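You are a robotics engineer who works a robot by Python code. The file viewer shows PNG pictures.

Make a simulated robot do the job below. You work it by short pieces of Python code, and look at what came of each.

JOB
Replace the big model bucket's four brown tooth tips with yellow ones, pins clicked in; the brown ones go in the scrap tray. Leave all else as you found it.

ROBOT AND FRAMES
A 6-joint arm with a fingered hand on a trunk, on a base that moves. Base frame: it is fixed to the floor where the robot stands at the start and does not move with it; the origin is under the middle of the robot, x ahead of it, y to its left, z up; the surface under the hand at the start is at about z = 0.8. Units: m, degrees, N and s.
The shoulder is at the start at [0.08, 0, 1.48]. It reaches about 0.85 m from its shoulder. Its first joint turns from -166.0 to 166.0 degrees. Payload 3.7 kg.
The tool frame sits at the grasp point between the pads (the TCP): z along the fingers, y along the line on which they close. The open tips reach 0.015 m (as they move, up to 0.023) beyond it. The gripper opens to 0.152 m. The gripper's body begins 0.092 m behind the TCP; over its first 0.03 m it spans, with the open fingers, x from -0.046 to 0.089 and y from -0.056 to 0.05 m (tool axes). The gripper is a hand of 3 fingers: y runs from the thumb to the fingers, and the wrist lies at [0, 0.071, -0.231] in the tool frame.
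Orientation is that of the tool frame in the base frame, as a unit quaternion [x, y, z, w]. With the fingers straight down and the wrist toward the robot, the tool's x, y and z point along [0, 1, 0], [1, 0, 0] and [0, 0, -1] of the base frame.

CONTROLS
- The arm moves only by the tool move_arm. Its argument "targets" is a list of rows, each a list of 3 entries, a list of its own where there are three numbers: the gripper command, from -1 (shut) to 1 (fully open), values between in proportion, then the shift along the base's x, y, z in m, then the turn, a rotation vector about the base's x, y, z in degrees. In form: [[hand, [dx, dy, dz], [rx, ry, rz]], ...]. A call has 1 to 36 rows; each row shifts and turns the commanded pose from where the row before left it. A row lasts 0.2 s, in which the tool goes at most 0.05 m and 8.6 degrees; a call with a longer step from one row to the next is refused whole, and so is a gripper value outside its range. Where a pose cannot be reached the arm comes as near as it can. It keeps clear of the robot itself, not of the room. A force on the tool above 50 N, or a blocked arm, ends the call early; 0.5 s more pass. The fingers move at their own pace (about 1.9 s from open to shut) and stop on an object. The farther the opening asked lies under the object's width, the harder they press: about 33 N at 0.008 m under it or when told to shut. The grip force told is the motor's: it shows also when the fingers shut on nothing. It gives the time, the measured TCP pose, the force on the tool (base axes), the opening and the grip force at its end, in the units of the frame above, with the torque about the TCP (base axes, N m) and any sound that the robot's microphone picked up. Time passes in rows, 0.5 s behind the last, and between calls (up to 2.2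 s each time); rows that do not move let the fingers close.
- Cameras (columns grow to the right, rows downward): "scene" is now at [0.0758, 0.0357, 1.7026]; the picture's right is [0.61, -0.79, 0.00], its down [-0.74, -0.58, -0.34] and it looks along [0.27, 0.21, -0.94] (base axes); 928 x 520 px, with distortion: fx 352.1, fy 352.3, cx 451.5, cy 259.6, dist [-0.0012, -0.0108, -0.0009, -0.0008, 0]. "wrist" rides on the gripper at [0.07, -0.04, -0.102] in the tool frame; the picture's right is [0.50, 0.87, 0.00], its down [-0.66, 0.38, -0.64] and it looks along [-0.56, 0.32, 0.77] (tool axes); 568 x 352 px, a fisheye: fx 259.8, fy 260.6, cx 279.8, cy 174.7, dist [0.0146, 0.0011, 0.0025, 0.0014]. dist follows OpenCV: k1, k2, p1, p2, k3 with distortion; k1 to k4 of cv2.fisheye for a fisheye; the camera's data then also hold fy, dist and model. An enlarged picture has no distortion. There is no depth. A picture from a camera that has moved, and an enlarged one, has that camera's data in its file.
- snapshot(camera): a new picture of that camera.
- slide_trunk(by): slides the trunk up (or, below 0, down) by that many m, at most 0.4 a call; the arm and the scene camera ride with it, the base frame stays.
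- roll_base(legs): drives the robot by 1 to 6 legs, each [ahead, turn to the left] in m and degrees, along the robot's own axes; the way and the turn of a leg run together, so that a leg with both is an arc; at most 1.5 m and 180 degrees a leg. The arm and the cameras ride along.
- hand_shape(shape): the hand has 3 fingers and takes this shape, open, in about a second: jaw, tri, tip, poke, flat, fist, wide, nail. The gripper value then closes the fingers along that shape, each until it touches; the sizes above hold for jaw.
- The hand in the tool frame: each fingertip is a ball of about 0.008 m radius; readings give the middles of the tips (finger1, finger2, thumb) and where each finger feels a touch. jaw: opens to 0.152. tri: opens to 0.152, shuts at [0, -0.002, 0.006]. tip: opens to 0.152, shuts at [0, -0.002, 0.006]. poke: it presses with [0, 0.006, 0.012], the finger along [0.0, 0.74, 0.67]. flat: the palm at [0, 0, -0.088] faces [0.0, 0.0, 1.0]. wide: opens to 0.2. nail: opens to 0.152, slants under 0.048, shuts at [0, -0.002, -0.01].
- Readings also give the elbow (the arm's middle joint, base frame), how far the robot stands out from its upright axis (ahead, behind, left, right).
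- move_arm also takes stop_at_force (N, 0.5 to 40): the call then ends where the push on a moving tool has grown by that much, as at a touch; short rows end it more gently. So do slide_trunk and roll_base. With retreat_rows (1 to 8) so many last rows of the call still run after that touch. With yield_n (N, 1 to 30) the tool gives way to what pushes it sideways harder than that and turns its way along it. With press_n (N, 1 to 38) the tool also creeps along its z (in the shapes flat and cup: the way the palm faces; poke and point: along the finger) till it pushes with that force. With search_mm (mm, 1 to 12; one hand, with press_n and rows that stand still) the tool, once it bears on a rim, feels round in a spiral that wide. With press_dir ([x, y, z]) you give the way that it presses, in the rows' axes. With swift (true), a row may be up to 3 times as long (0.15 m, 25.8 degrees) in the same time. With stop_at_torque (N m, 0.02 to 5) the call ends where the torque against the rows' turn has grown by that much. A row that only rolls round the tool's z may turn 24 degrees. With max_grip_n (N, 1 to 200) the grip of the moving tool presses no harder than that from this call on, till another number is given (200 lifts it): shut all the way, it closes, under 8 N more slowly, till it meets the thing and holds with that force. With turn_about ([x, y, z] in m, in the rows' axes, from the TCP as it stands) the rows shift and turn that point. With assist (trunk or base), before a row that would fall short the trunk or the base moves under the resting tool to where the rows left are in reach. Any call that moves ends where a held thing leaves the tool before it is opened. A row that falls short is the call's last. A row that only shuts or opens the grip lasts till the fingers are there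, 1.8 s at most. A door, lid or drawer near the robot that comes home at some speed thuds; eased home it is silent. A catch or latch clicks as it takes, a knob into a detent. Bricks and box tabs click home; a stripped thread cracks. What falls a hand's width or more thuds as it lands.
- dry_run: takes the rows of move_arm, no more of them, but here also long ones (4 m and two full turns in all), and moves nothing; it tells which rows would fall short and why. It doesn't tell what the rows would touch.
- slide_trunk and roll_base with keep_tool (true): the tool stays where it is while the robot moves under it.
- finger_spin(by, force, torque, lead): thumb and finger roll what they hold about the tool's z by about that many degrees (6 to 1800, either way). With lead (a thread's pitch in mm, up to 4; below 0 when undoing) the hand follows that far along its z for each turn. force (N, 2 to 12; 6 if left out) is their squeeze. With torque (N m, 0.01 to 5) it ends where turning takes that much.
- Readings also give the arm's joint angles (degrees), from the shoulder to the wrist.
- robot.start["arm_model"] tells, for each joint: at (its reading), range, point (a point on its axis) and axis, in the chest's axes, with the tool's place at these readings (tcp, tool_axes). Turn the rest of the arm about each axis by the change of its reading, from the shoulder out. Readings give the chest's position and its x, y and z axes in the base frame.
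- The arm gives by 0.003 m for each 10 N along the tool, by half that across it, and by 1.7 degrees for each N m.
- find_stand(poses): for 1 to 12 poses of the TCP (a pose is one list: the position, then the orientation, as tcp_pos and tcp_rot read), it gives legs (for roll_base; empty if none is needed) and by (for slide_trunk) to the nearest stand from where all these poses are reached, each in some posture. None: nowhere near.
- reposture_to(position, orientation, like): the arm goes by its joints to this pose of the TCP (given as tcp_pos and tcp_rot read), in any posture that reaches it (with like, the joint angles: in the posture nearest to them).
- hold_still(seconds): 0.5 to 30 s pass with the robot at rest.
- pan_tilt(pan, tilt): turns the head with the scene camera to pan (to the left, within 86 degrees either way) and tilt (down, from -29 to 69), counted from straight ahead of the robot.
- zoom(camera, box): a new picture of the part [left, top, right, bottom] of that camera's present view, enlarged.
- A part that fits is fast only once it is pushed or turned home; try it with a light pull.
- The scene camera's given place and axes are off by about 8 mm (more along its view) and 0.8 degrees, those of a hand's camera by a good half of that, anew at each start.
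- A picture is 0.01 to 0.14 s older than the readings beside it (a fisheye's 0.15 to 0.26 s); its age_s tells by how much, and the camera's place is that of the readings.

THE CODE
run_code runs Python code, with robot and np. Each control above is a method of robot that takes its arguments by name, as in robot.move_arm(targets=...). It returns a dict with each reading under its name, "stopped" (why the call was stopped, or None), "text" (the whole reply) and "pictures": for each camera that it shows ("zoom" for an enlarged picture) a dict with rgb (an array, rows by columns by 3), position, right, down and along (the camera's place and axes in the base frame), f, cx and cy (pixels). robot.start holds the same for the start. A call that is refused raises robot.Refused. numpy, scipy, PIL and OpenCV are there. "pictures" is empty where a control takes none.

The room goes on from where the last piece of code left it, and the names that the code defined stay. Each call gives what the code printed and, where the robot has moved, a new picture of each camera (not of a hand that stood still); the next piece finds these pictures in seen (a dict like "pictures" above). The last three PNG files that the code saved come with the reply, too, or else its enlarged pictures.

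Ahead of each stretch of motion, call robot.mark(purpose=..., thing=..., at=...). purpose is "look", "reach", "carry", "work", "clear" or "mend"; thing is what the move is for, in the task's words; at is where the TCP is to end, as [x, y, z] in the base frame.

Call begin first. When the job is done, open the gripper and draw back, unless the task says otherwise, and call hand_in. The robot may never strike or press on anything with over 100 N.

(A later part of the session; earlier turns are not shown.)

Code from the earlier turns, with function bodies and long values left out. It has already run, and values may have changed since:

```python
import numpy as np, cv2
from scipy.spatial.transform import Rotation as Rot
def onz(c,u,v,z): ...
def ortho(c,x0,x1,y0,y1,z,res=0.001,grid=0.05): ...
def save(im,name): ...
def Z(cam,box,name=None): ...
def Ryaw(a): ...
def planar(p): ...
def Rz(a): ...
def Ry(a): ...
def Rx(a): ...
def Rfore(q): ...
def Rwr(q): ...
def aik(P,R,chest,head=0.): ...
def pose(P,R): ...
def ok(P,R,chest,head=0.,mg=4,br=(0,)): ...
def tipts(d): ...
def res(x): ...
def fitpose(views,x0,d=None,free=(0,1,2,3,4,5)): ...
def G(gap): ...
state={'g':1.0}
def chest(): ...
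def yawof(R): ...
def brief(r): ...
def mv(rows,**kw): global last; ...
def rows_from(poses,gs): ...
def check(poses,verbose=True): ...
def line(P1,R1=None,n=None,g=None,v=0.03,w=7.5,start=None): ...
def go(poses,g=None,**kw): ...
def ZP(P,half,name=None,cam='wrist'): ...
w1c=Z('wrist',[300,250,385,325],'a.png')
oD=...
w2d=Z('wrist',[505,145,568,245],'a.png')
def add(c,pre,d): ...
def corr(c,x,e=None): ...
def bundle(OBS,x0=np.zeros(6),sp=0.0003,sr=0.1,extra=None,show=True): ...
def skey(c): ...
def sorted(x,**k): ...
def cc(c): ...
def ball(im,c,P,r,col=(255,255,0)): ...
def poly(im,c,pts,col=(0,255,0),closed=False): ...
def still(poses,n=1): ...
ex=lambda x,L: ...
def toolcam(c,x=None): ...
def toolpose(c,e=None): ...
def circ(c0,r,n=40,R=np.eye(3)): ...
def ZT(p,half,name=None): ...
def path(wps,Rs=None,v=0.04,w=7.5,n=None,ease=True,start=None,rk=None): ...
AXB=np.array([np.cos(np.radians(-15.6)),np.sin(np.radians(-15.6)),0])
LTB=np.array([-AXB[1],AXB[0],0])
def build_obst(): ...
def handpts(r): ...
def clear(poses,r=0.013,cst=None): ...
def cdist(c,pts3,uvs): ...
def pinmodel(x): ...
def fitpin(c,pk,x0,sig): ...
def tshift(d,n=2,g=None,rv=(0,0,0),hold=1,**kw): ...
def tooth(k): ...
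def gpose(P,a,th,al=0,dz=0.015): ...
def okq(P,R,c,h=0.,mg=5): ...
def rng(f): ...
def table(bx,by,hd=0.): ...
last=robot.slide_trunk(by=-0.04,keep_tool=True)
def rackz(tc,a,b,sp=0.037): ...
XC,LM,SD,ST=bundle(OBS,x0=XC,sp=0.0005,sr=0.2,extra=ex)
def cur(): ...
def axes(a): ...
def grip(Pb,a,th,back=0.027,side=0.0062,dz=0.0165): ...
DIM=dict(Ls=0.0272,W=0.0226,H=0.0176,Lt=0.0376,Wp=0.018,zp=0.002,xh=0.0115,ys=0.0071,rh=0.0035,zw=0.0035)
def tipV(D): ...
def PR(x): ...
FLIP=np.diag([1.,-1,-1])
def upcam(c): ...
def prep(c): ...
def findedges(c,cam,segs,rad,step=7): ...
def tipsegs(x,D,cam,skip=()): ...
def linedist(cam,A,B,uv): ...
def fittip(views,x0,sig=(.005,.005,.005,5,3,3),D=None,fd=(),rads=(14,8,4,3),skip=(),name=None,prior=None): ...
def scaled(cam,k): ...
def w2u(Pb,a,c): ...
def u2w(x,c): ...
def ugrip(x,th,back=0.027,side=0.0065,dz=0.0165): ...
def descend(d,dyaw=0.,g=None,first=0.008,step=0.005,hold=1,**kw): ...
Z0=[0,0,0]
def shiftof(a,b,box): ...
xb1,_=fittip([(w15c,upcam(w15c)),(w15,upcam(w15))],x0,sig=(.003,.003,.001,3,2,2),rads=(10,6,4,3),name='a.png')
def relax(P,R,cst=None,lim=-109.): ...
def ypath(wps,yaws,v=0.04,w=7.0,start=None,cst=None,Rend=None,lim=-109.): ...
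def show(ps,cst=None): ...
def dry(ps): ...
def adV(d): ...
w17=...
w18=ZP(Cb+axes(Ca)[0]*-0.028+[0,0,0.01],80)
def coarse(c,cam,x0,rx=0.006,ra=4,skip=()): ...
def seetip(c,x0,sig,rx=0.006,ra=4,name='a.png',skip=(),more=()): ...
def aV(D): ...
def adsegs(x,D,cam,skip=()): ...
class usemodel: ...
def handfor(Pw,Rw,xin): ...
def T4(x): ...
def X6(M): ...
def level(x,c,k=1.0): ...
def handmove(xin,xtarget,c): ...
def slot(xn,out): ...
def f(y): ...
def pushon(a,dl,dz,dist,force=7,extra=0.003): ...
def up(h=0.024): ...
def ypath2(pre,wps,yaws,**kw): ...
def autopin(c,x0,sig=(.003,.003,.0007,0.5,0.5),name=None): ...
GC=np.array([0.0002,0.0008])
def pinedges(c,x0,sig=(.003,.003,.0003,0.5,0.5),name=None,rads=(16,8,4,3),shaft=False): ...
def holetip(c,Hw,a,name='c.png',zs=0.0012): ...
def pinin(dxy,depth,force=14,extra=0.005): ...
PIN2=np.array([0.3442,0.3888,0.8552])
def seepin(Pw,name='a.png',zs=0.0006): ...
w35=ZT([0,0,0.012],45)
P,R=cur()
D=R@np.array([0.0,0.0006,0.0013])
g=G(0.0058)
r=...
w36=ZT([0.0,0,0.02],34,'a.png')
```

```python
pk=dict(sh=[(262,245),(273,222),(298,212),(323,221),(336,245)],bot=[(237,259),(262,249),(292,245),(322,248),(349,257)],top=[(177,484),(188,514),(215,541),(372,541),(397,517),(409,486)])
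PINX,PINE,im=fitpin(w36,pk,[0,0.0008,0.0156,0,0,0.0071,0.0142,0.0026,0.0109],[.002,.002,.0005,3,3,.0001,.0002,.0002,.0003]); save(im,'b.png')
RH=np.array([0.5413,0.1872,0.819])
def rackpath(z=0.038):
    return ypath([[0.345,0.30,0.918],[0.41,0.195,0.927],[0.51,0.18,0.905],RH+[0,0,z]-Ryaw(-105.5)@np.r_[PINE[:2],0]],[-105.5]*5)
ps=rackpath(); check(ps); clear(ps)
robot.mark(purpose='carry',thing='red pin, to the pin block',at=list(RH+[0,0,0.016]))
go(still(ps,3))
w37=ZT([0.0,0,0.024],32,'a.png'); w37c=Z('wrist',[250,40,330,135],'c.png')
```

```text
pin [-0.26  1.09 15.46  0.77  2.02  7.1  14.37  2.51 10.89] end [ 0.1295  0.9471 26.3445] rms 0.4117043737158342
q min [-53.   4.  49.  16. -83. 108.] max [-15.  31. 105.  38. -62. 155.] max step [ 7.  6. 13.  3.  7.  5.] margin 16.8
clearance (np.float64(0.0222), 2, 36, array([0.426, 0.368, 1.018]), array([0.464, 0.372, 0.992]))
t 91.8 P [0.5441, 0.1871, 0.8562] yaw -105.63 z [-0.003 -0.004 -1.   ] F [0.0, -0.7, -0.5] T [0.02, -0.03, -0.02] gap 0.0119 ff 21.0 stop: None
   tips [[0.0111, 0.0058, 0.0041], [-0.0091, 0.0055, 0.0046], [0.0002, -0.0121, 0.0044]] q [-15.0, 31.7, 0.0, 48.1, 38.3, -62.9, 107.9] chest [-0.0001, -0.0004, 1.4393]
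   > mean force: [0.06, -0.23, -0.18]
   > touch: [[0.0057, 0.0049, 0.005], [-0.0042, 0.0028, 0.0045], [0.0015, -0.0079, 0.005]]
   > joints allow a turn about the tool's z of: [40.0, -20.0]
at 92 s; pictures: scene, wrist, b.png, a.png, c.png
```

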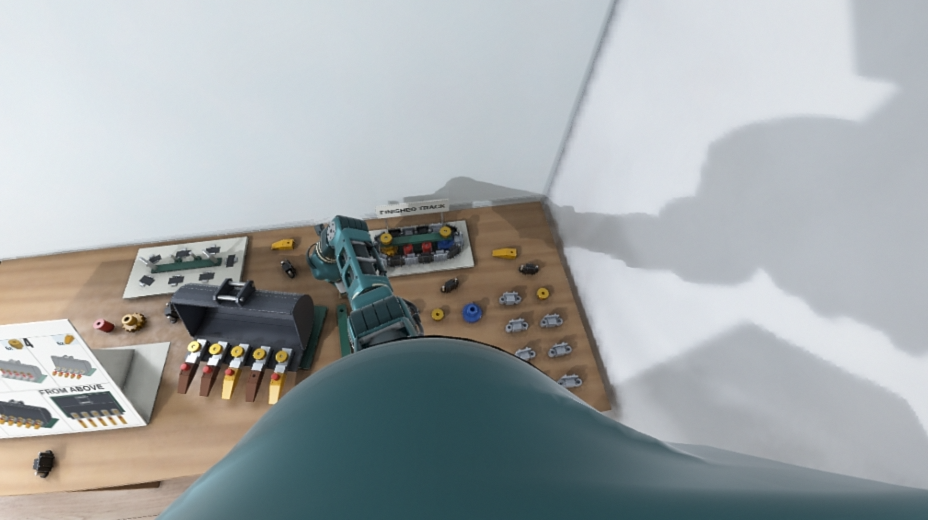

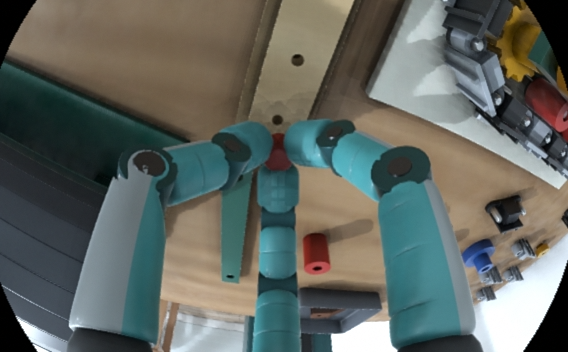

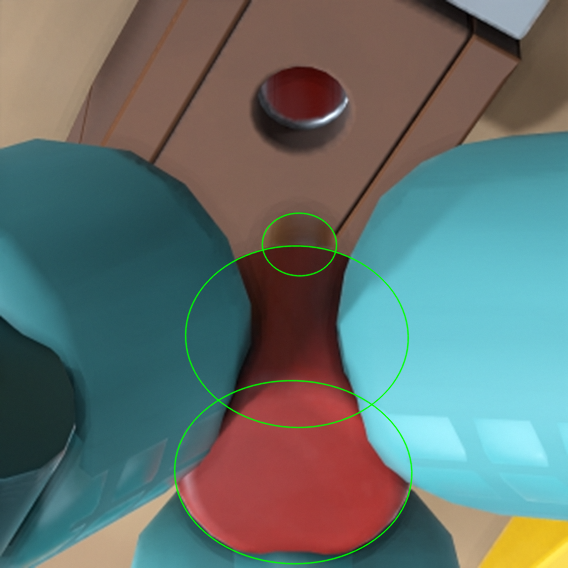

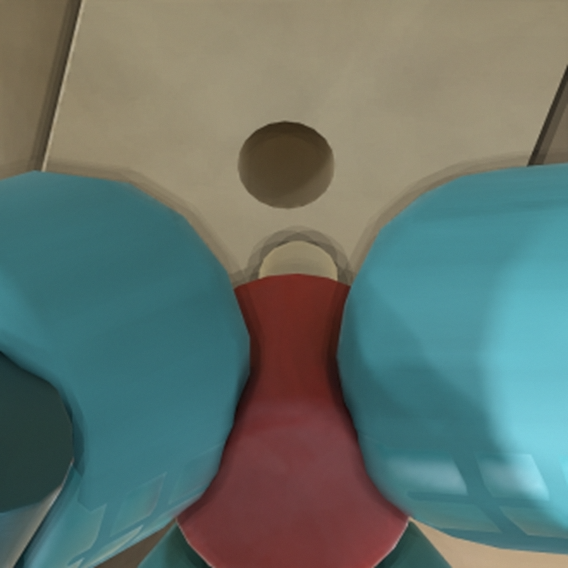

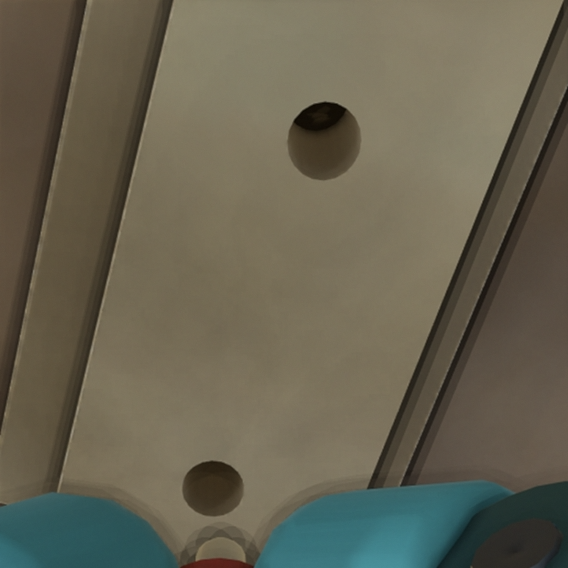

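```python
z=rackz(toolcam(w37c),(213,488),(324,140.5),0.0375); H=onz(toolcam(w37),286,164.5,z); print(z,H*1000,(H-PINE)*1000,cur()[0])
def park(dxy,depth):
    P,R=cur(); D=R@np.array([dxy[0],dxy[1],0]); g=state['g']; rest=depth-0.004-0.003; n=int(np.ceil(rest/0.0035))
    return mv([[g,[float(D[0]),float(D[1]),-0.004],Z0]]+[[g,[0,0,-rest/n],Z0]]*n+[[g,[0,0,-0.0015],Z0]]*2,stop_at_force=3)
z0=last['tcp_pos'][2]
r=park((H-PINE)[:2],z-PINX[2]+0.0003); print('went down',z0-r['tcp_pos'][2])
w38=ZT([0.0,0,0.016],45,'a.png')
```

```text
0.03720798671874701 [ 1.8425 -1.1292 37.208 ] [ 1.713  -2.0764 10.8635] [0.5429 0.1871 0.8572]
t 93.9 P [0.5467, 0.1892, 0.8341] yaw -105.63 z [-0.003 -0.004 -1.   ] F [0.6, -0.4, -0.1] T [-0.03, 0.0, -0.02] gap 0.0116 ff 20.9 stop: None
   tips [[0.0111, 0.0058, 0.0041], [-0.0105, 0.0048, 0.0052], [0.0002, -0.0121, 0.0044]] q [-15.2, 35.7, 0.0, 35.4, 41.5, -56.1, 101.6] chest [-0.0001, -0.0004, 1.4393]
   > touch: [[0.0063, 0.0041, 0.0043], [-0.0048, 0.003, 0.0048], [0.0009, -0.0074, 0.006]]
   > joints allow a turn about the tool's z of: [40.0, -10.0]
went down 0.02210000000000001
at 94 s; pictures: scene, wrist, a.png
```

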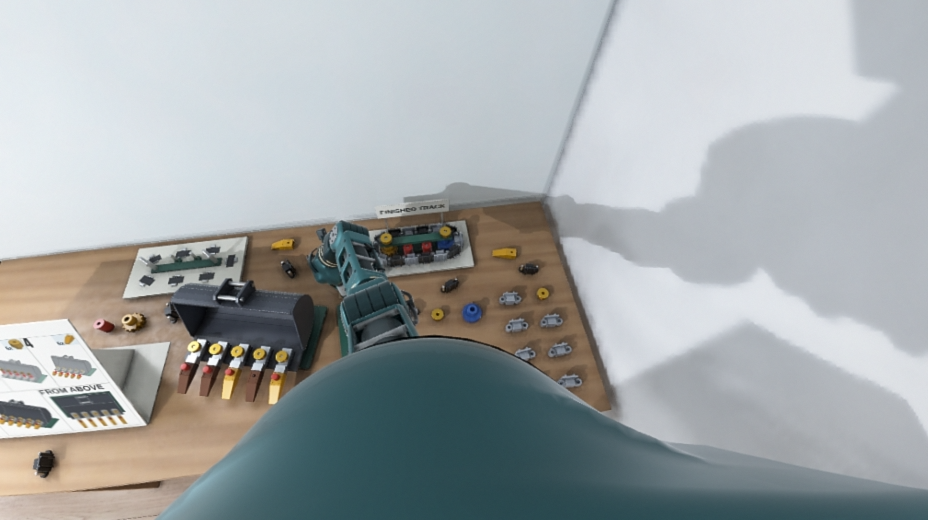

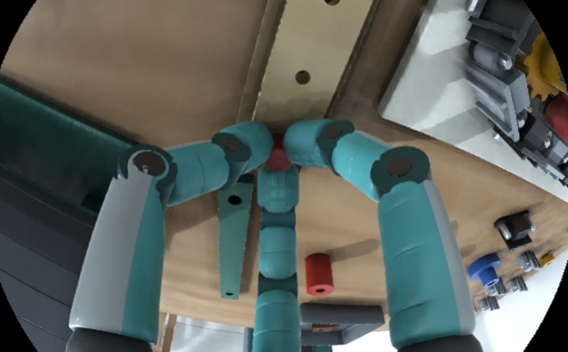

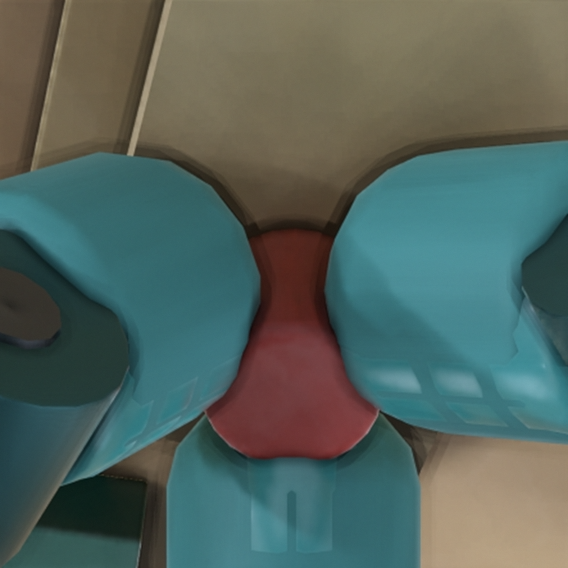

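```python
T2b=np.array([0.3561,0.3861,0.8372])
Pg,Rg=grip(T2b,-15.5,0,back=0.026,side=0.0095)
P,R=cur(); RH=np.array([P[0],P[1],0.819])+R@np.r_[PINE[:2],0]; print('rack hole',RH)
robot.mark(purpose='clear',thing='red pin, left in the pin block',at=list(P+[0,0,0.03]))
mv([[G(0.028),Z0,Z0]],max_grip_n=200)
ps=ypath2(up(0.022),[[0.50,0.178,0.912],[0.405,0.20,0.927],[0.342,0.30,0.915],Pg+[0,0,0.026]],[-105.5]*5); check(ps); clear(ps[2:],0.031)
robot.mark(purpose='reach',thing='second brown tooth tip',at=list(Pg))
go(still(ps,3),[G(0.028)]*3+[G(0.046)]*30)
w39=ZP(T2b-AXB*0.018+[0,0,0.01],80)
def w2uP(Pb,a):
    P,R=cur(); U=R@FLIP
    return np.r_[U.T@(np.array(Pb)-P),Rot.from_matrix(U.T@Rz(a)@Ry(-0.8)).as_euler('ZYX',degrees=True)]
REAR=[('trL','trR'),('brL','brR'),('trR','brR')]
x=seetip(w39,w2uP(T2b,-15.5),(.003,.003,.001,2,1,0.7),rx=0.004,ra=1,skip=REAR); print(u2w(x,w39),ugrip(x,0,0.026,0.0095))
```

```text
rack hole [0.5446 0.1883 0.819 ]
t 95.3 P [0.5464, 0.1892, 0.8343] yaw -105.63 z [-0.003 -0.004 -1.   ] F [-0.7, -0.3, 0.7] T [0.01, 0.0, 0.01] gap 0.0282 ff 0.1 stop: None
   tips [[0.0191, 0.0103, 0.0059], [-0.0201, 0.0112, 0.0068], [-0.0003, -0.0232, 0.0061]] q [-15.2, 35.6, 0.0, 35.6, 41.5, -56.1, 101.7] chest [-0.0004, -0.0005, 1.4393]
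   > mean force: [-0.1, -0.29, 0.63]
   > touch: [[0.0196, 0.0085, 0.0149], -, -]
   > joints allow a turn about the tool's z of: [40.0, -10.0]
q min [-54.   4.  37.  15. -83. 103.] max [-15.  35. 105.  41. -57. 156.] max step [ 7.  6. 14.  3.  7.  5.] margin 16.3
clearance (np.float64(0.0192), 5, 32, array([0.437, 0.254, 0.975]), array([0.436, 0.276, 0.95 ]))
t 98.7 P [0.3292, 0.3823, 0.879] yaw -105.29 z [-0.002  0.    -1.   ] F [-0.2, -0.3, 1.3] T [-0.01, -0.01, 0.0] gap 0.0437 ff 0.1 stop: None
   tips [[0.0279, 0.0159, 0.0064], [-0.0271, 0.0151, 0.0062], [0.0003, -0.0312, 0.0062]] q [-53.7, 15.7, 0.0, 79.5, 15.9, -58.2, 155.2] chest [-0.0003, -0.0005, 1.4393]
   > mean force: [0.06, 0.14, 0.2]
   > joints allow a turn about the tool's z of: [10.0, -110.0]
tip mm [ 27.47   8.94 -41.89] yaw,pitch,roll [ 0.6  -1.95 -0.24] sd [0.25 0.1  0.42] [0.15 0.24 0.24] n 181 rms 0.42 {}
[  0.3556   0.3851   0.8386 -14.8543  -1.7613  -0.1746] (array([0.0016, 0.0008, 0.0254]), np.float64(0.6047706358295102))
at 99 s; pictures: scene, wrist, a.png
```

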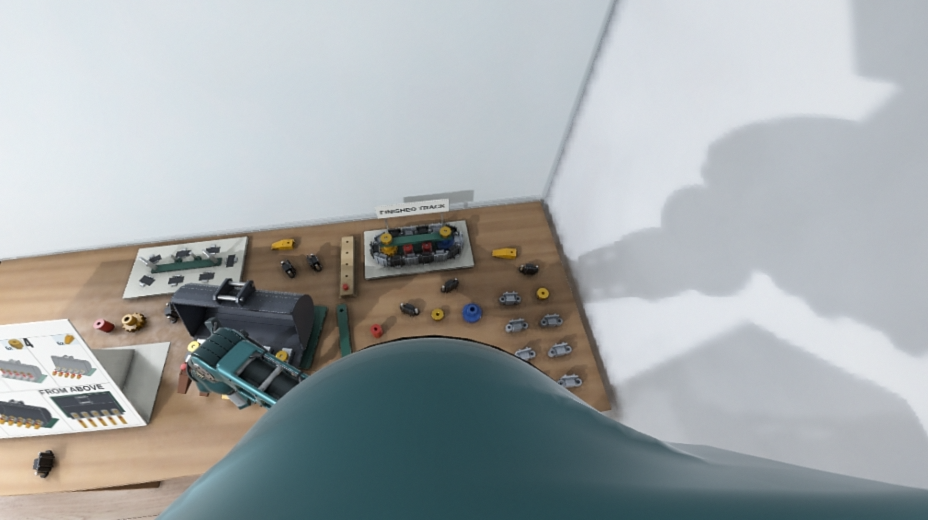

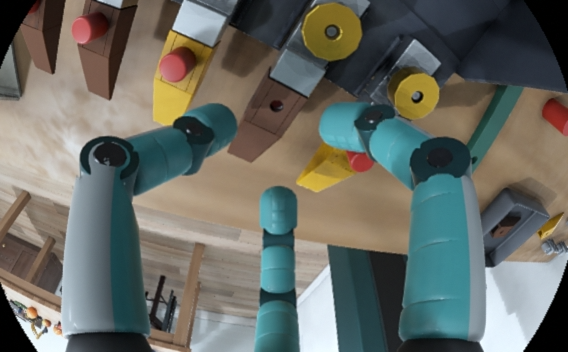

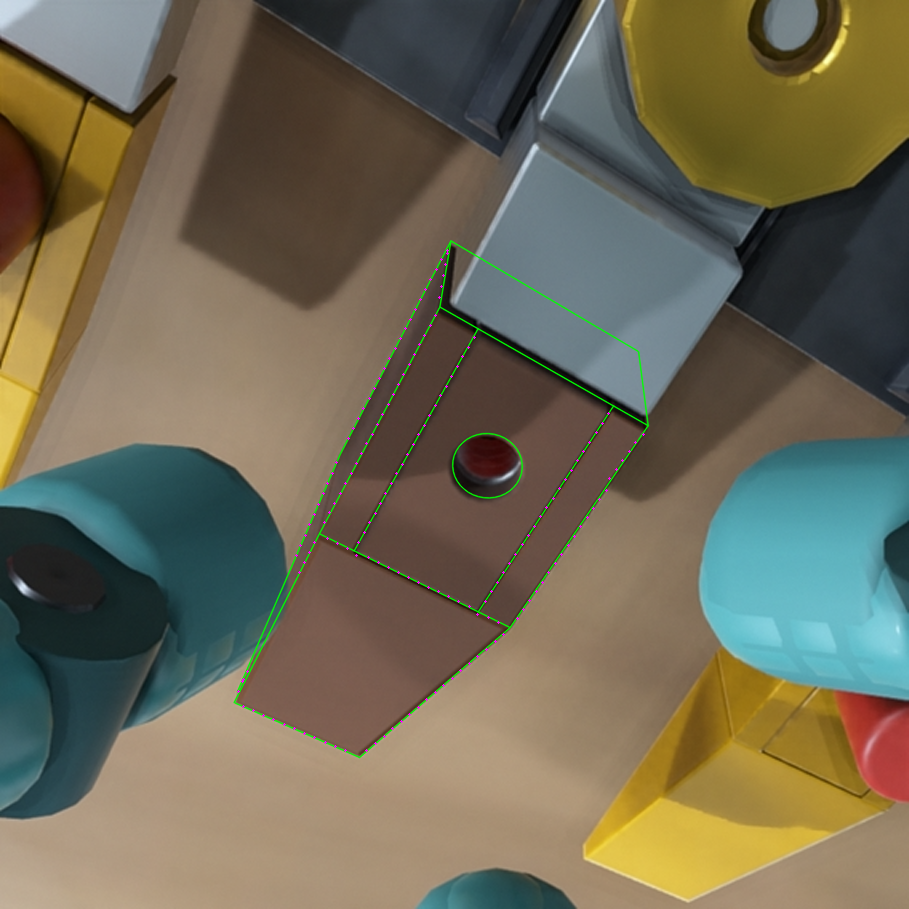

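```python
d,dy=ugrip(x,0,0.026,0.0095); d[:2]-=GC
r=descend(d+[0,0,0.0005],dy*0.5,first=0.004,hold=1,stop_at_force=3)
w40=ZT([0.008,-0.006,0.008],80)
x=seetip(w40,np.r_[x[:3]-FLIP@d,x[3:]],(.003,.003,.001,2,1,0.7),rx=0.002,ra=1,skip=REAR)
if r['stopped'] is None and 'touch' not in r['text']:
    r=mv([[-1,Z0,Z0]]*4,max_grip_n=18)
    w41=ZT([0.008,-0.006,0.008],80,'b.png')
```

```text
t 100.4 P [0.3305, 0.3832, 0.8523] yaw -105.29 z [-0.002  0.    -1.   ] F [-0.6, -0.4, -0.9] T [-0.01, -0.01, 0.0] gap 0.0437 ff 0.0 stop: None
   tips [[0.0279, 0.0159, 0.0064], [-0.0271, 0.0151, 0.0062], [0.0003, -0.0312, 0.0062]] q [-53.5, 16.4, 0.0, 72.8, 17.3, -52.5, 152.8] chest [-0.0001, -0.0003, 1.4393]
   > joints allow a turn about the tool's z of: [10.0, -90.0]
tip mm [ 24.94   8.71 -15.22] yaw,pitch,roll [ 0.65 -2.39 -0.27] sd [0.22 0.09 0.28] [0.1  0.17 0.18] n 219 rms 0.39 {}
t 102.3 P [0.3317, 0.3825, 0.8533] yaw -105.40 z [-0.004  0.001 -1.   ] F [-0.4, -1.8, -0.2] T [-0.01, -0.04, -0.06] gap 0.0277 ff 18.0 stop: None
   tips [[0.0106, 0.0057, 0.0037], [-0.0088, 0.0051, 0.0028], [0.0005, -0.0281, 0.007]] q [-53.4, 16.2, 0.0, 72.9, 17.2, -52.5, 152.9] chest [-0.0003, -0.0006, 1.4393]
   > mean force: [-0.26, -0.22, 0.19]
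   > touch: [[0.0102, 0.0012, 0.0078], [-0.0099, -0.0008, 0.007], [-0.0001, -0.0231, 0.0056]]
   > joints allow a turn about the tool's z of: [10.0, -90.0]
at 102 s; pictures: scene, wrist, a.png, b.png
```

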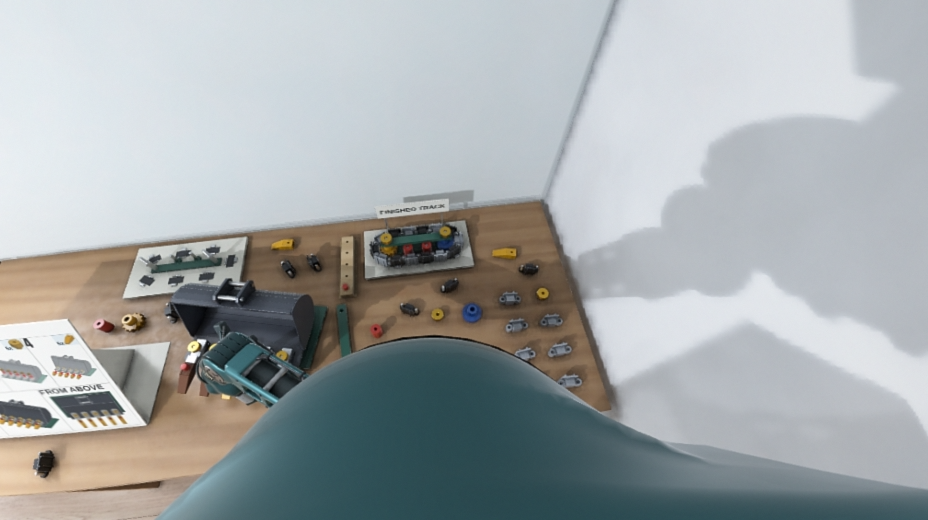

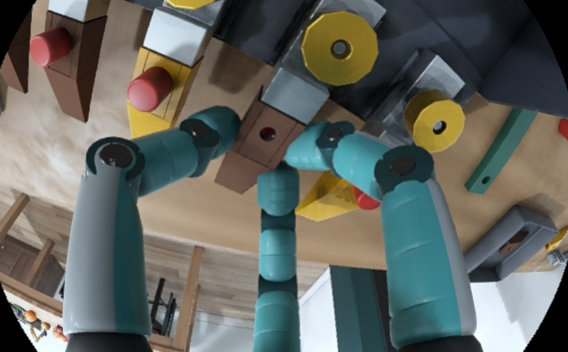

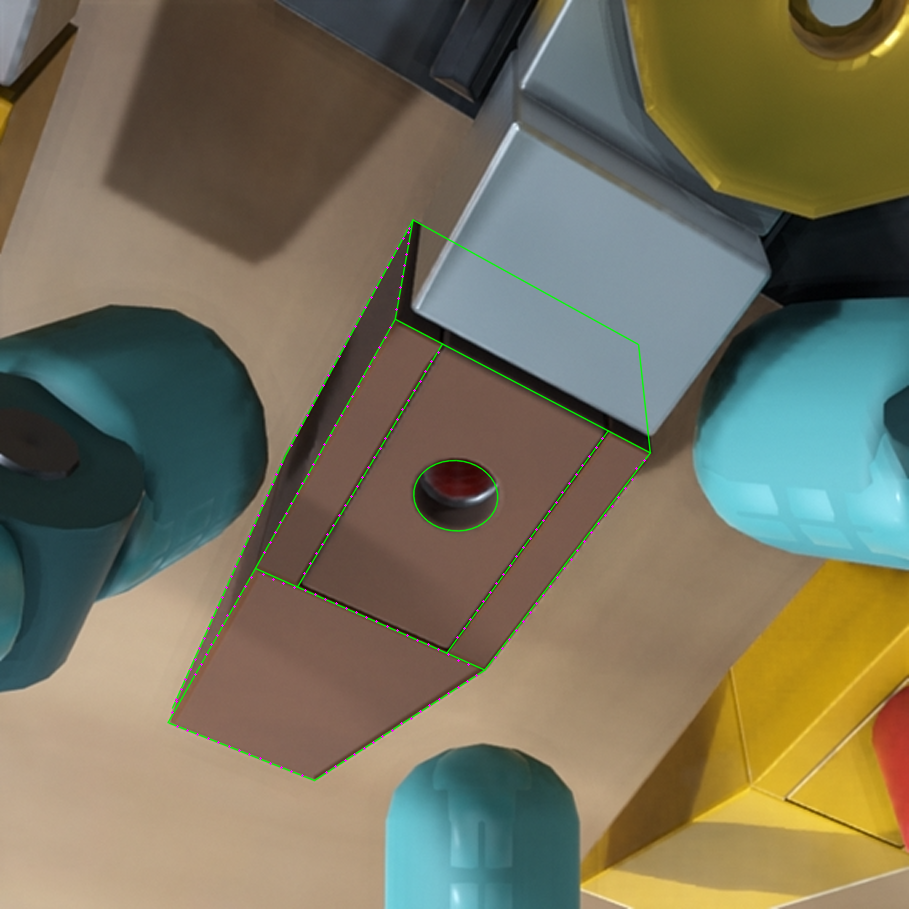

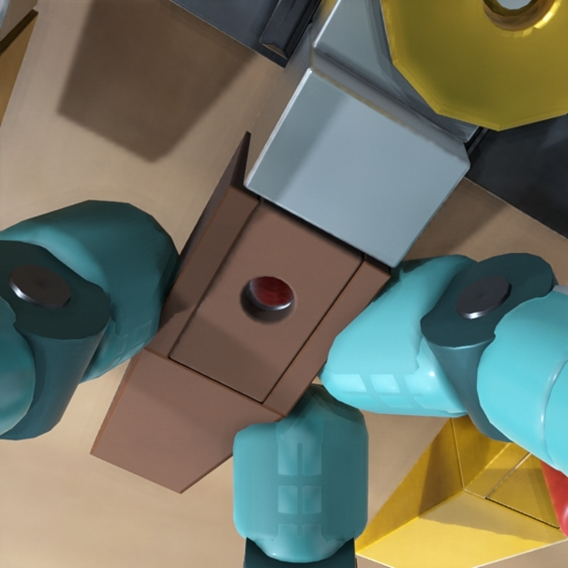

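```python
robot.mark(purpose='work',thing='pull the second brown tooth tip off',at=list(cur()[0]-AXB*0.033))
rows=[[-1,list(map(float,-LTB*0.0012-AXB*0.002)),Z0]]+[[-1,list(map(float,-AXB*s)),Z0] for s in (0.004,0.005,0.005,0.005,0.005,0.005,0.003)]+[[-1,Z0,Z0]]*2
r=mv(rows,stop_at_force=15)
w42=ZT([0.008,-0.01,0.008],70); w42n=ZT([0.052,-0.011,0.008],62)
xb=seetip(w42,np.r_[0.025,0.0115,-0.0155,0.5,-1,0],(.004,.004,.0015,4,3,3),rx=0.003,ra=3,name='a.png')
with usemodel(): xn=seetip(w42n,w2uP(T2b+[0,0,0.0088]+AXB*0.0006,-15.5)+[0,0,0,0,0.8,0],(.003,.003,.001,2,0.7,0.7),rx=0.004,ra=1,name='b.png')
print(u2w(xn,w42n),'tip in nose frame',X6(np.linalg.inv(T4(xn))@T4(xb)))
```

```text
t 104.8 P [0.2977, 0.3903, 0.8528] yaw -104.82 z [-0.004  0.001 -1.   ] F [-0.3, -0.2, 0.8] T [-0.01, 0.02, 0.02] gap 0.0287 ff 18.3 stop: None
   tips [[0.0106, 0.0057, 0.0037], [-0.0088, 0.0051, 0.0028], [0.0001, -0.0283, 0.0052]] q [-58.0, 14.2, 0.0, 76.0, 14.0, -52.3, 158.2] chest [-0.0002, -0.0003, 1.4393]
   > mean force: [-0.07, 0.18, -0.06]
   > touch: [[0.0099, -0.0004, 0.0057], [-0.0094, -0.0004, 0.0049], [-0.0006, -0.0226, 0.0062]]
   > joints allow a turn about the tool's z of: [10.0, -110.0]
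tip mm [ 24.57  10.62 -15.08] yaw,pitch,roll [ 0.37 -0.48 -2.12] sd [0.1  0.06 0.18] [0.08 0.11 0.16] n 259 rms 0.40 {}
tip mm [58.1   9.73 -6.61] yaw,pitch,roll [-0.23 -0.17 -0.02] sd [0.04 0.05 0.13] [0.12 0.3  0.24] n 258 rms 0.53 {}
[  0.3558   0.3854   0.846  -15.1667  -0.0031   0.034 ] tip in nose frame [-0.0336  0.0008 -0.0084  0.5932 -0.3089 -2.0904]
at 105 s; pictures: scene, wrist, a.png, b.png
```

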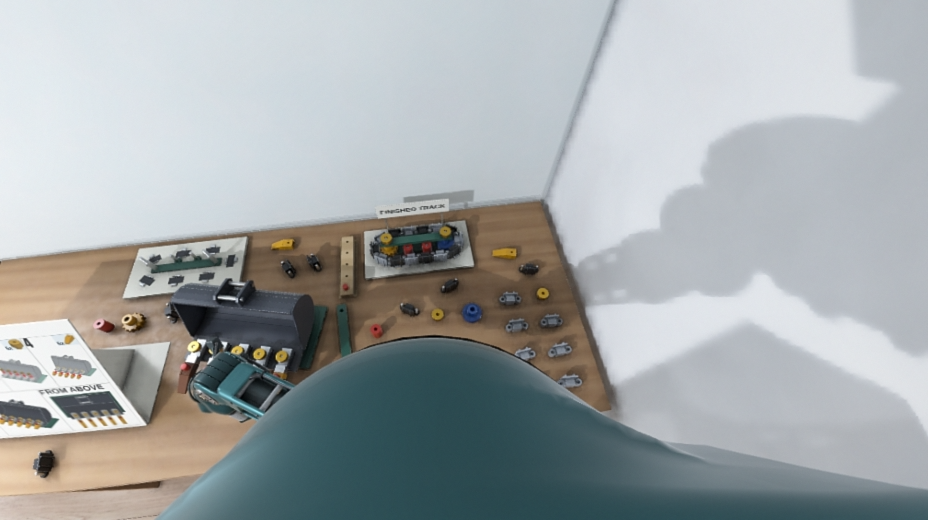

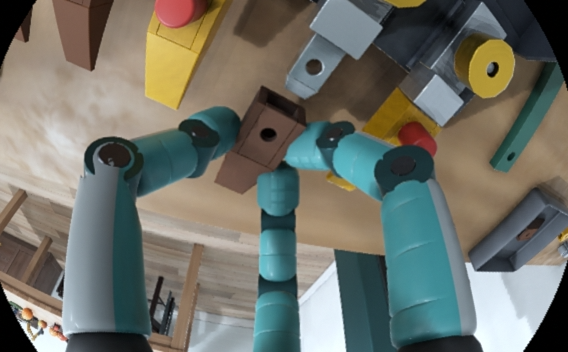

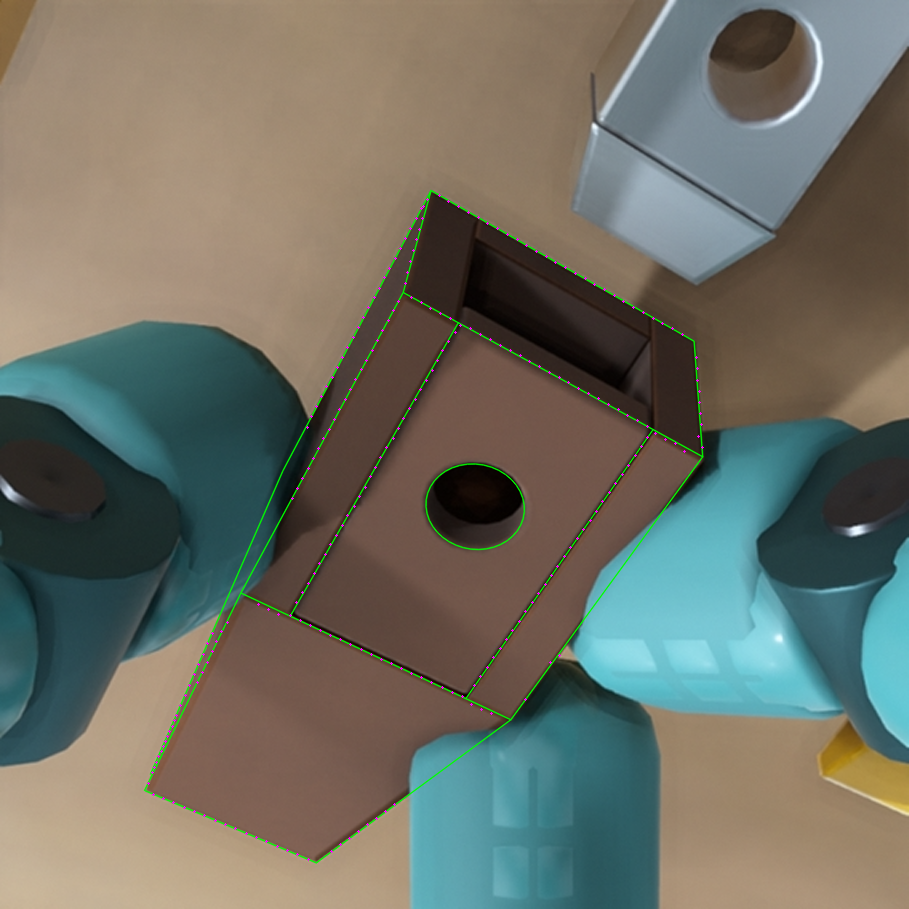

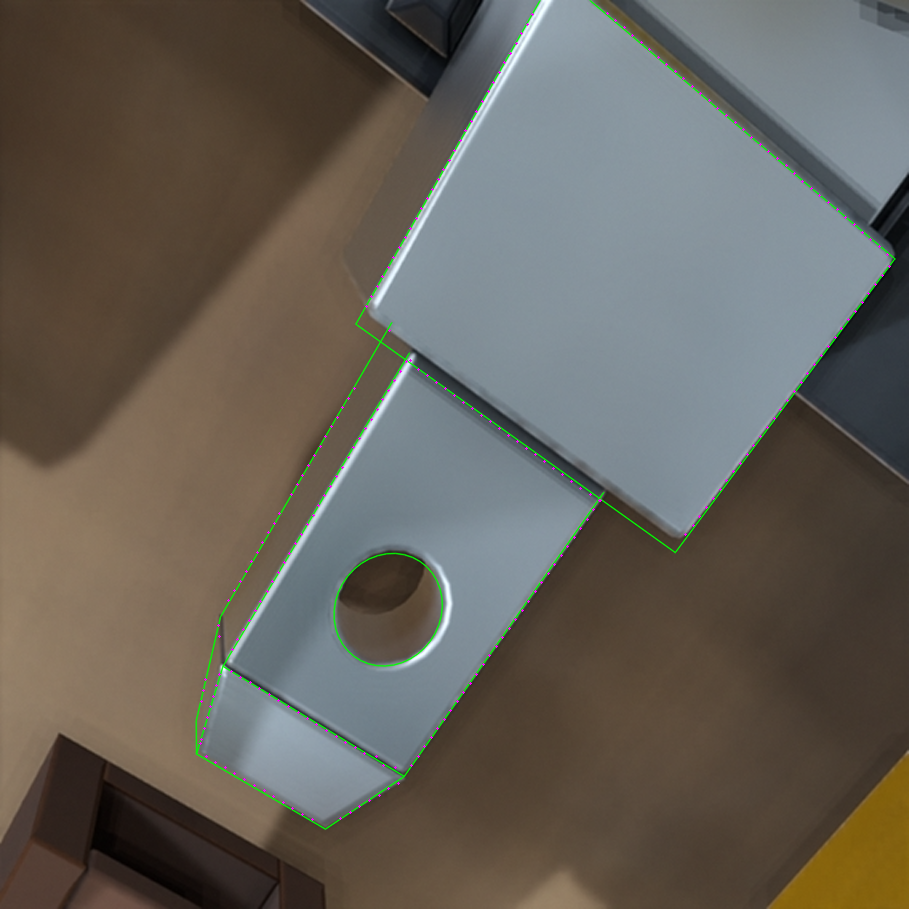

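```python
N2=u2w(xn,w42n); XB2=xb.copy()
xt=np.r_[u2w(np.r_[xb1[:3],xb1[3:]],w17)]; print('first brown at release',xt)
im=ortho(corr(w18,XC),0.17,0.40,-0.16,0.12,0.81,res=0.0005,grid=0.02)
w42t=Z('wrist',[465,175,568,280],'a.png')
P,R=cur()
for ye,pe in ((87,[0.252,0.068,0.852]),(75,[0.255,0.066,0.852])):
    ps=ypath2(up(0.022),[[0.295,0.33,0.89],[0.305,0.20,0.89],[0.275,0.10,0.878],pe],[-105,-85,-15,60,ye]); show(ps[-4:]); check(ps); clear(ps[1:],0.02); dry(ps); print(len(ps))
```

```text
first brown at release [  0.2517   0.0635   0.8119 102.3234  -3.1585  -6.0828]
[0.2681 0.0882 0.8717] yaw 81 tilt 19 [ -39.  -20.  118.  -27. -110.  -42.]
[0.2613 0.0792 0.8636] yaw 86 tilt 14 [ -39.  -19.  115.  -30. -110.  -49.]
[0.255  0.0715 0.8557] yaw 90 tilt 10 [ -39.  -19.  113.  -32. -110.  -55.]
[0.252 0.068 0.852] yaw 93 tilt 8 [ -40.  -19.  112.  -33. -109.  -57.]
q min [ -58.  -20.   76.  -33. -110.  -57.] max [-29.  14. 120.  41. -52. 160.] max step [ 3.  4.  5.  6.  6. 10.] margin 4.9
clearance (np.float64(0.0488), 0, 8, array([0.335, 0.353, 0.907]), array([0.374, 0.326, 0.866]))
dry: every row is in reach
32
[0.2753 0.1007 0.8781] yaw 71 tilt 23 [ -38.  -20.  119.  -22. -110.  -32.]
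[0.2681 0.0869 0.8703] yaw 77 tilt 19 [ -38.  -20.  117.  -25. -111.  -40.]
[0.2593 0.0729 0.858 ] yaw 81 tilt 14 [ -37.  -20.  115.  -28. -110.  -46.]
[0.255 0.066 0.852] yaw 83 tilt 12 [ -37.  -20.  114.  -29. -109.  -48.]
q min [ -58.  -20.   76.  -29. -111.  -48.] max [-29.  14. 119.  41. -52. 160.] max step [ 4.  4.  5.  6.  6. 10.] margin 4.3
clearance (np.float64(0.0488), 0, 8, array([0.335, 0.353, 0.907]), array([0.374, 0.326, 0.866]))
dry: every row is in reach
30
at 105 s; pictures: scene, wrist, a.png
```

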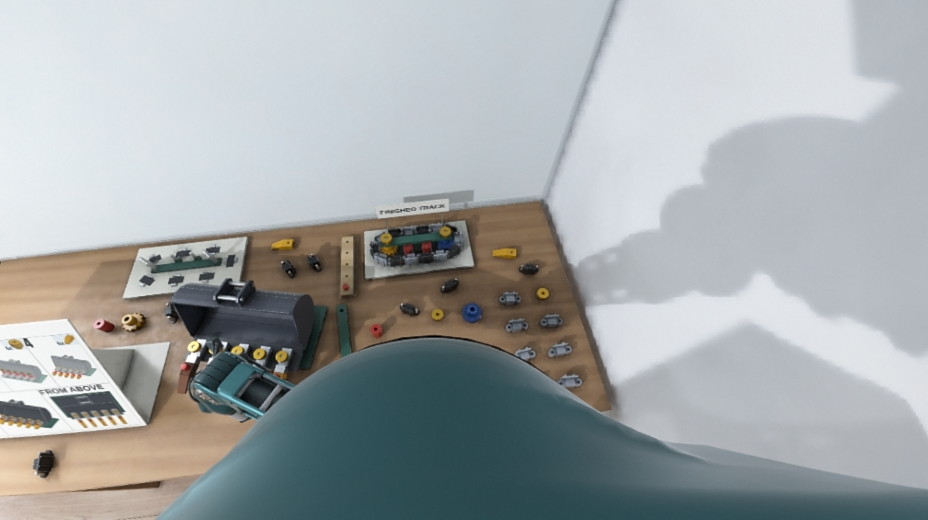

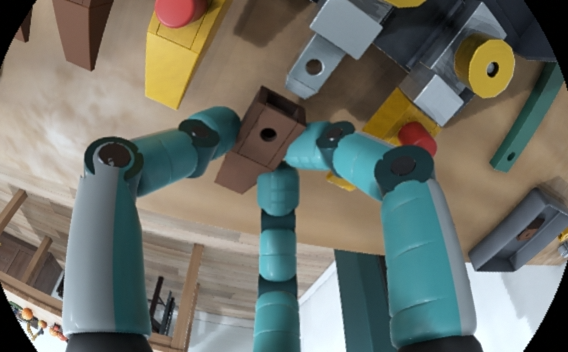

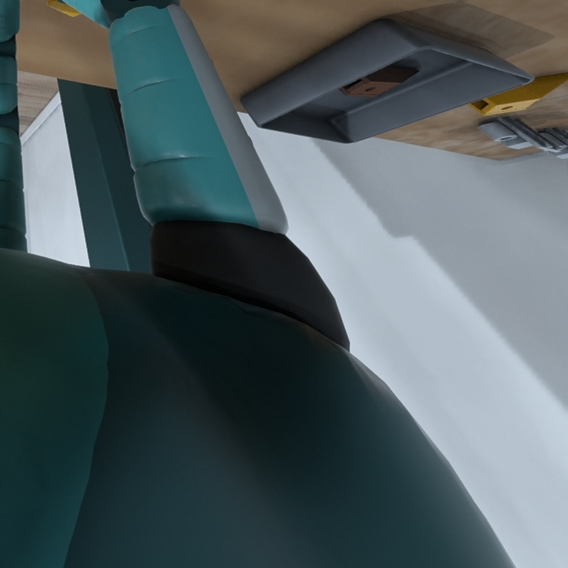

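```python
ps=ypath2(up(0.022),[[0.295,0.33,0.89],[0.305,0.21,0.89],[0.275,0.12,0.875],[0.246,0.091,0.852]],[-105,-85,-15,58,83]); show(ps[-3:]); check(ps)
Pe,Re=ps[-1]; U=Re@FLIP; V=tipV(DIM)
print({k:(Pe+U@(PR(XB2)@V[k]+XB2[:3])).round(3).tolist() for k in ('brL','brR','qL','qR')})
print([ (Pe+Re@np.array(t)).round(3).tolist() for t in last['fingertips']])
dry(ps)
```

```text
[0.2585 0.1016 0.8624] yaw 84 tilt 17 [ -43.  -19.  115.  -26. -110.  -42.]
[0.25   0.0943 0.8553] yaw 88 tilt 14 [ -44.  -19.  114.  -28. -110.  -46.]
[0.246 0.091 0.852] yaw 91 tilt 12 [ -44.  -20.  113.  -29. -109.  -48.]
q min [ -58.  -20.   76.  -29. -110.  -48.] max [-30.  14. 118.  41. -52. 160.] max step [ 4.  4.  5.  6.  6. 10.] margin 5.1
{'brL': [0.225, 0.072, 0.83], 'brR': [0.224, 0.094, 0.834], 'qL': [0.289, 0.074, 0.84], 'qR': [0.289, 0.092, 0.843]}
[[0.236, 0.097, 0.848], [0.255, 0.096, 0.851], [0.247, 0.064, 0.843]]
dry: every row is in reach
at 105 s; pictures: scene, wrist
```

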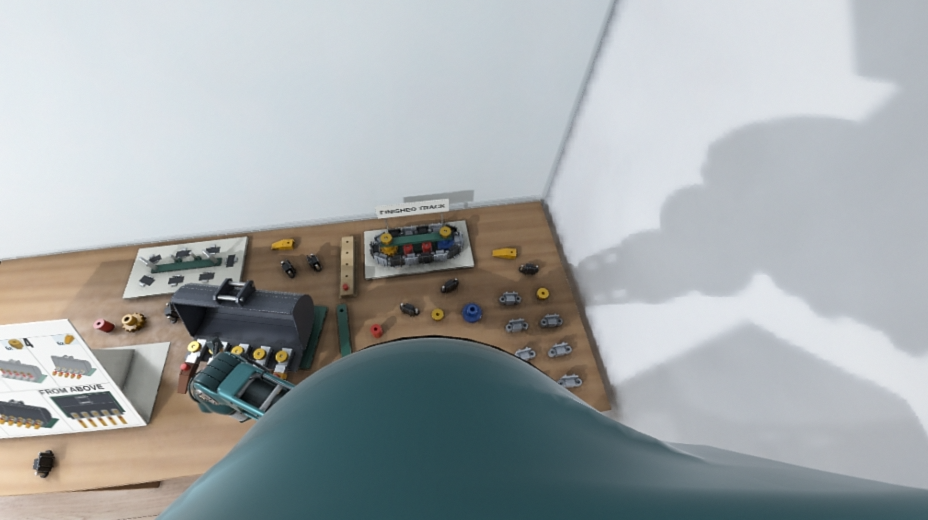

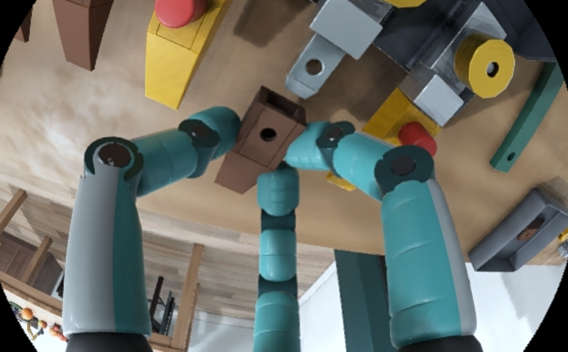

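```python
ps=ypath2(up(0.022),[[0.295,0.33,0.89],[0.305,0.21,0.89],[0.275,0.12,0.875],[0.245,0.089,0.8495]],[-105,-85,-15,58,83])
if dry(ps):
    robot.mark(purpose='carry',thing='second brown tooth tip, to the scrap tray',at=list(ps[-1][0]))
    go(still(ps,1))
    w43=Z('wrist',[130,30,400,300],'a.png')
```

```text
dry: every row is in reach
t 111.5 P [0.2466, 0.0893, 0.8498] yaw 90.29 z [ 0.15   0.145 -0.978] F [-0.7, 0.9, -0.4] T [-0.02, -0.01, 0.01] gap 0.0293 ff 17.8 stop: None
   tips [[0.0106, 0.0057, 0.0037], [-0.0088, 0.0051, 0.0028], [0.0001, -0.0283, 0.0052]] q [-43.7, -19.6, 0.0, 112.6, -29.3, -108.7, -48.7] chest [-0.0002, -0.0004, 1.4393]
   > touch: [[0.01, -0.0002, 0.0059], [-0.0088, -0.0001, 0.0047], [-0.0004, -0.0232, 0.006]]
   > joints allow a turn about the tool's z of: [10.0, -70.0]
at 112 s; pictures: scene, wrist, a.png
```

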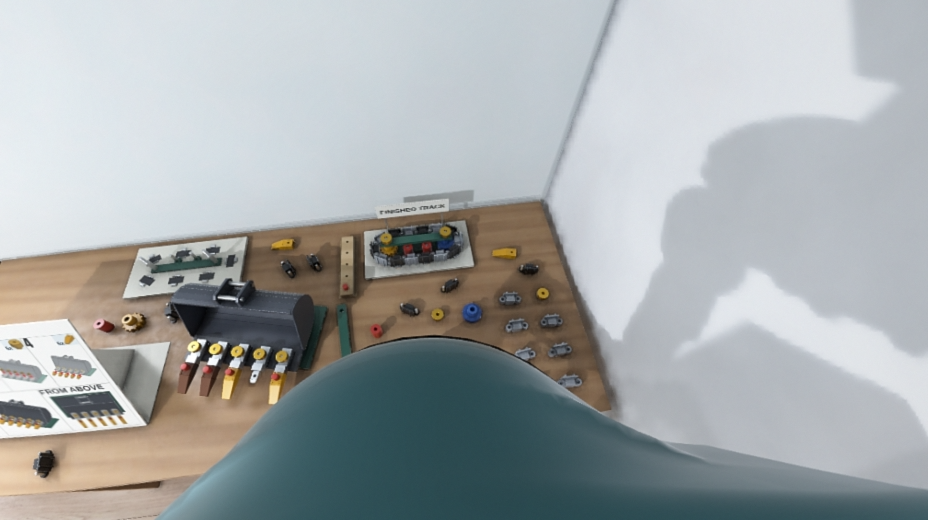

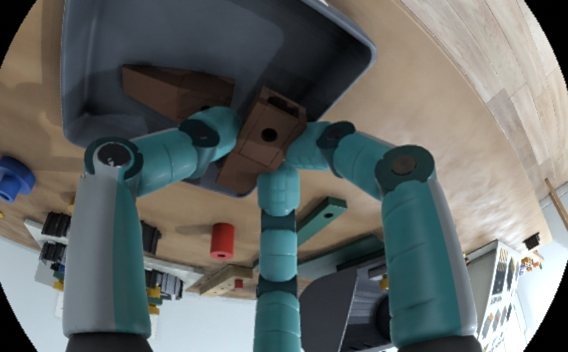

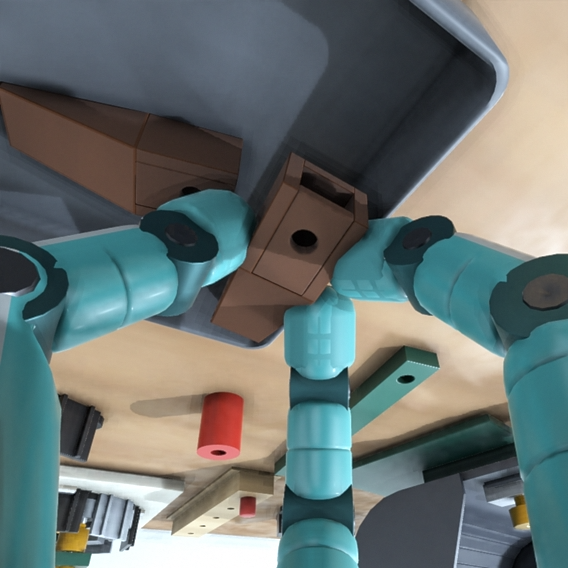

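```python
ZTAB=0.8012; TD=np.array([DIM[k] for k in ('Ls','W','H','Lt','Wp','zp','xh')])
oD2=dict(brR=(138,357),brL=(120,386),trR=(176,393),trL=(160,422),tfL=(247,406),tfR=(268,377),bfR=(219,341),hole=(205,402),pR=(349,323))
xd,res_=fitpose([(cc(w1c),oD),(cc(w2d),oD2)],[0.25,-0.118,ZTAB,134,0,0],free=(0,1,3)); print(xd,np.abs(res_).max())
Db=xd[:3]; Da=xd[3]
Pg,Rg=grip(Db,Da,0,back=0.025,side=0.009); print(Pg,yawof(Rg),aik(Pg,Rg,*chest())[0])
P,R=cur()
ps=ypath([[0.258,0.05,0.868],[0.275,-0.06,0.868],Pg+[0,0,0.022]],[83,76,55,yawof(Rg)],lim=-112); show(ps[-4:]); check(ps)
if dry(ps):
    robot.mark(purpose='clear',thing='second brown tooth tip, left in the scrap tray',at=list(P))
    mv([[G(0.052),Z0,Z0]],max_grip_n=200)
    w44=Z('wrist',[130,30,400,300],'b.png')
    robot.mark(purpose='reach',thing='yellow tooth tip right of the tray',at=list(Pg))
    go(still(ps,3))
    w45=ZP(Db+axes(Da)[0]*-0.028+[0,0,0.01],80)
    x=seetip(w45,w2uP(Db,Da)+[0,0,0,0,0.8,0],(.005,.005,.0015,3,0.4,0.4),rx=0.008,ra=4); print(u2w(x,w45),ugrip(x,0,0.025,0.009))
```

```text
[  0.2507  -0.1119   0.8012 132.6808   0.       0.    ] 3.7
[ 0.2742 -0.1242  0.8177] 42.68079044106241 [  17.0804   -6.1698   93.3055  -35.4168 -106.5533  -64.1814]
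[ 0.275  -0.0683  0.8673] yaw 57 tilt 5 [   2.  -14.  112.  -37. -112.  -67.]
[ 0.2749 -0.0941  0.8577] yaw 50 tilt 2 [   9.  -11.  107.  -37. -112.  -68.]
[ 0.2746 -0.1137  0.8462] yaw 45 tilt 0 [  14.   -8.  101.  -37. -112.  -68.]
[ 0.2742 -0.1242  0.8397] yaw 43 tilt 0 [  17.   -7.   99.  -36. -110.  -67.]
q min [ -44.  -20.   99.  -37. -112.  -68.] max [  17.   -7.  116.  -29. -109.  -48.] max step [10.  3.  5.  2.  2.  4.] margin 2.9
dry: every row is in reach
t 113.0 P [0.2465, 0.0892, 0.8499] yaw 90.29 z [ 0.15   0.145 -0.978] F [-0.4, 0.6, 0.5] T [0.01, 0.02, -0.01] gap 0.0532 ff 0.1 stop: None
   tips [[0.0286, 0.0177, 0.0056], [-0.029, 0.0168, 0.0048], [-0.0003, -0.035, 0.0059]] q [-43.7, -19.6, 0.0, 112.6, -29.2, -108.7, -48.6] chest [-0.0002, -0.0005, 1.4393]
   > mean force: [-0.05, 0.06, -0.18]
   > joints allow a turn about the tool's z of: [10.0, -70.0]
t 115.6 P [0.2754, -0.1264, 0.8382] yaw 42.87 z [-0.001  0.003 -1.   ] F [-0.1, 0.2, 0.7] T [0.0, -0.01, 0.02] gap 0.0518 ff 0.0 stop: None
   tips [[0.0295, 0.0174, 0.005], [-0.0301, 0.0171, 0.006], [-0.0002, -0.0343, 0.0066]] q [17.4, -6.6, 0.0, 98.3, -36.3, -110.0, -67.4] chest [-0.0, -0.0006, 1.4393]
   > mean force: [0.18, -0.28, 0.31]
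   > joints allow a turn about the tool's z of: [10.0, -80.0]
tip mm [ 26.54   3.77 -37.86] yaw,pitch,roll [0.75 0.2  0.1 ] sd [0.11 0.09 0.25] [0.11 0.16 0.2 ] n 256 rms 0.26 {}
[  0.2544  -0.1093   0.8029 133.5363   0.1183  -0.0248] (array([0.0017, 0.0056, 0.0214]), np.float64(0.7490260738315442))
at 116 s; pictures: scene, wrist, b.png, a.png
```

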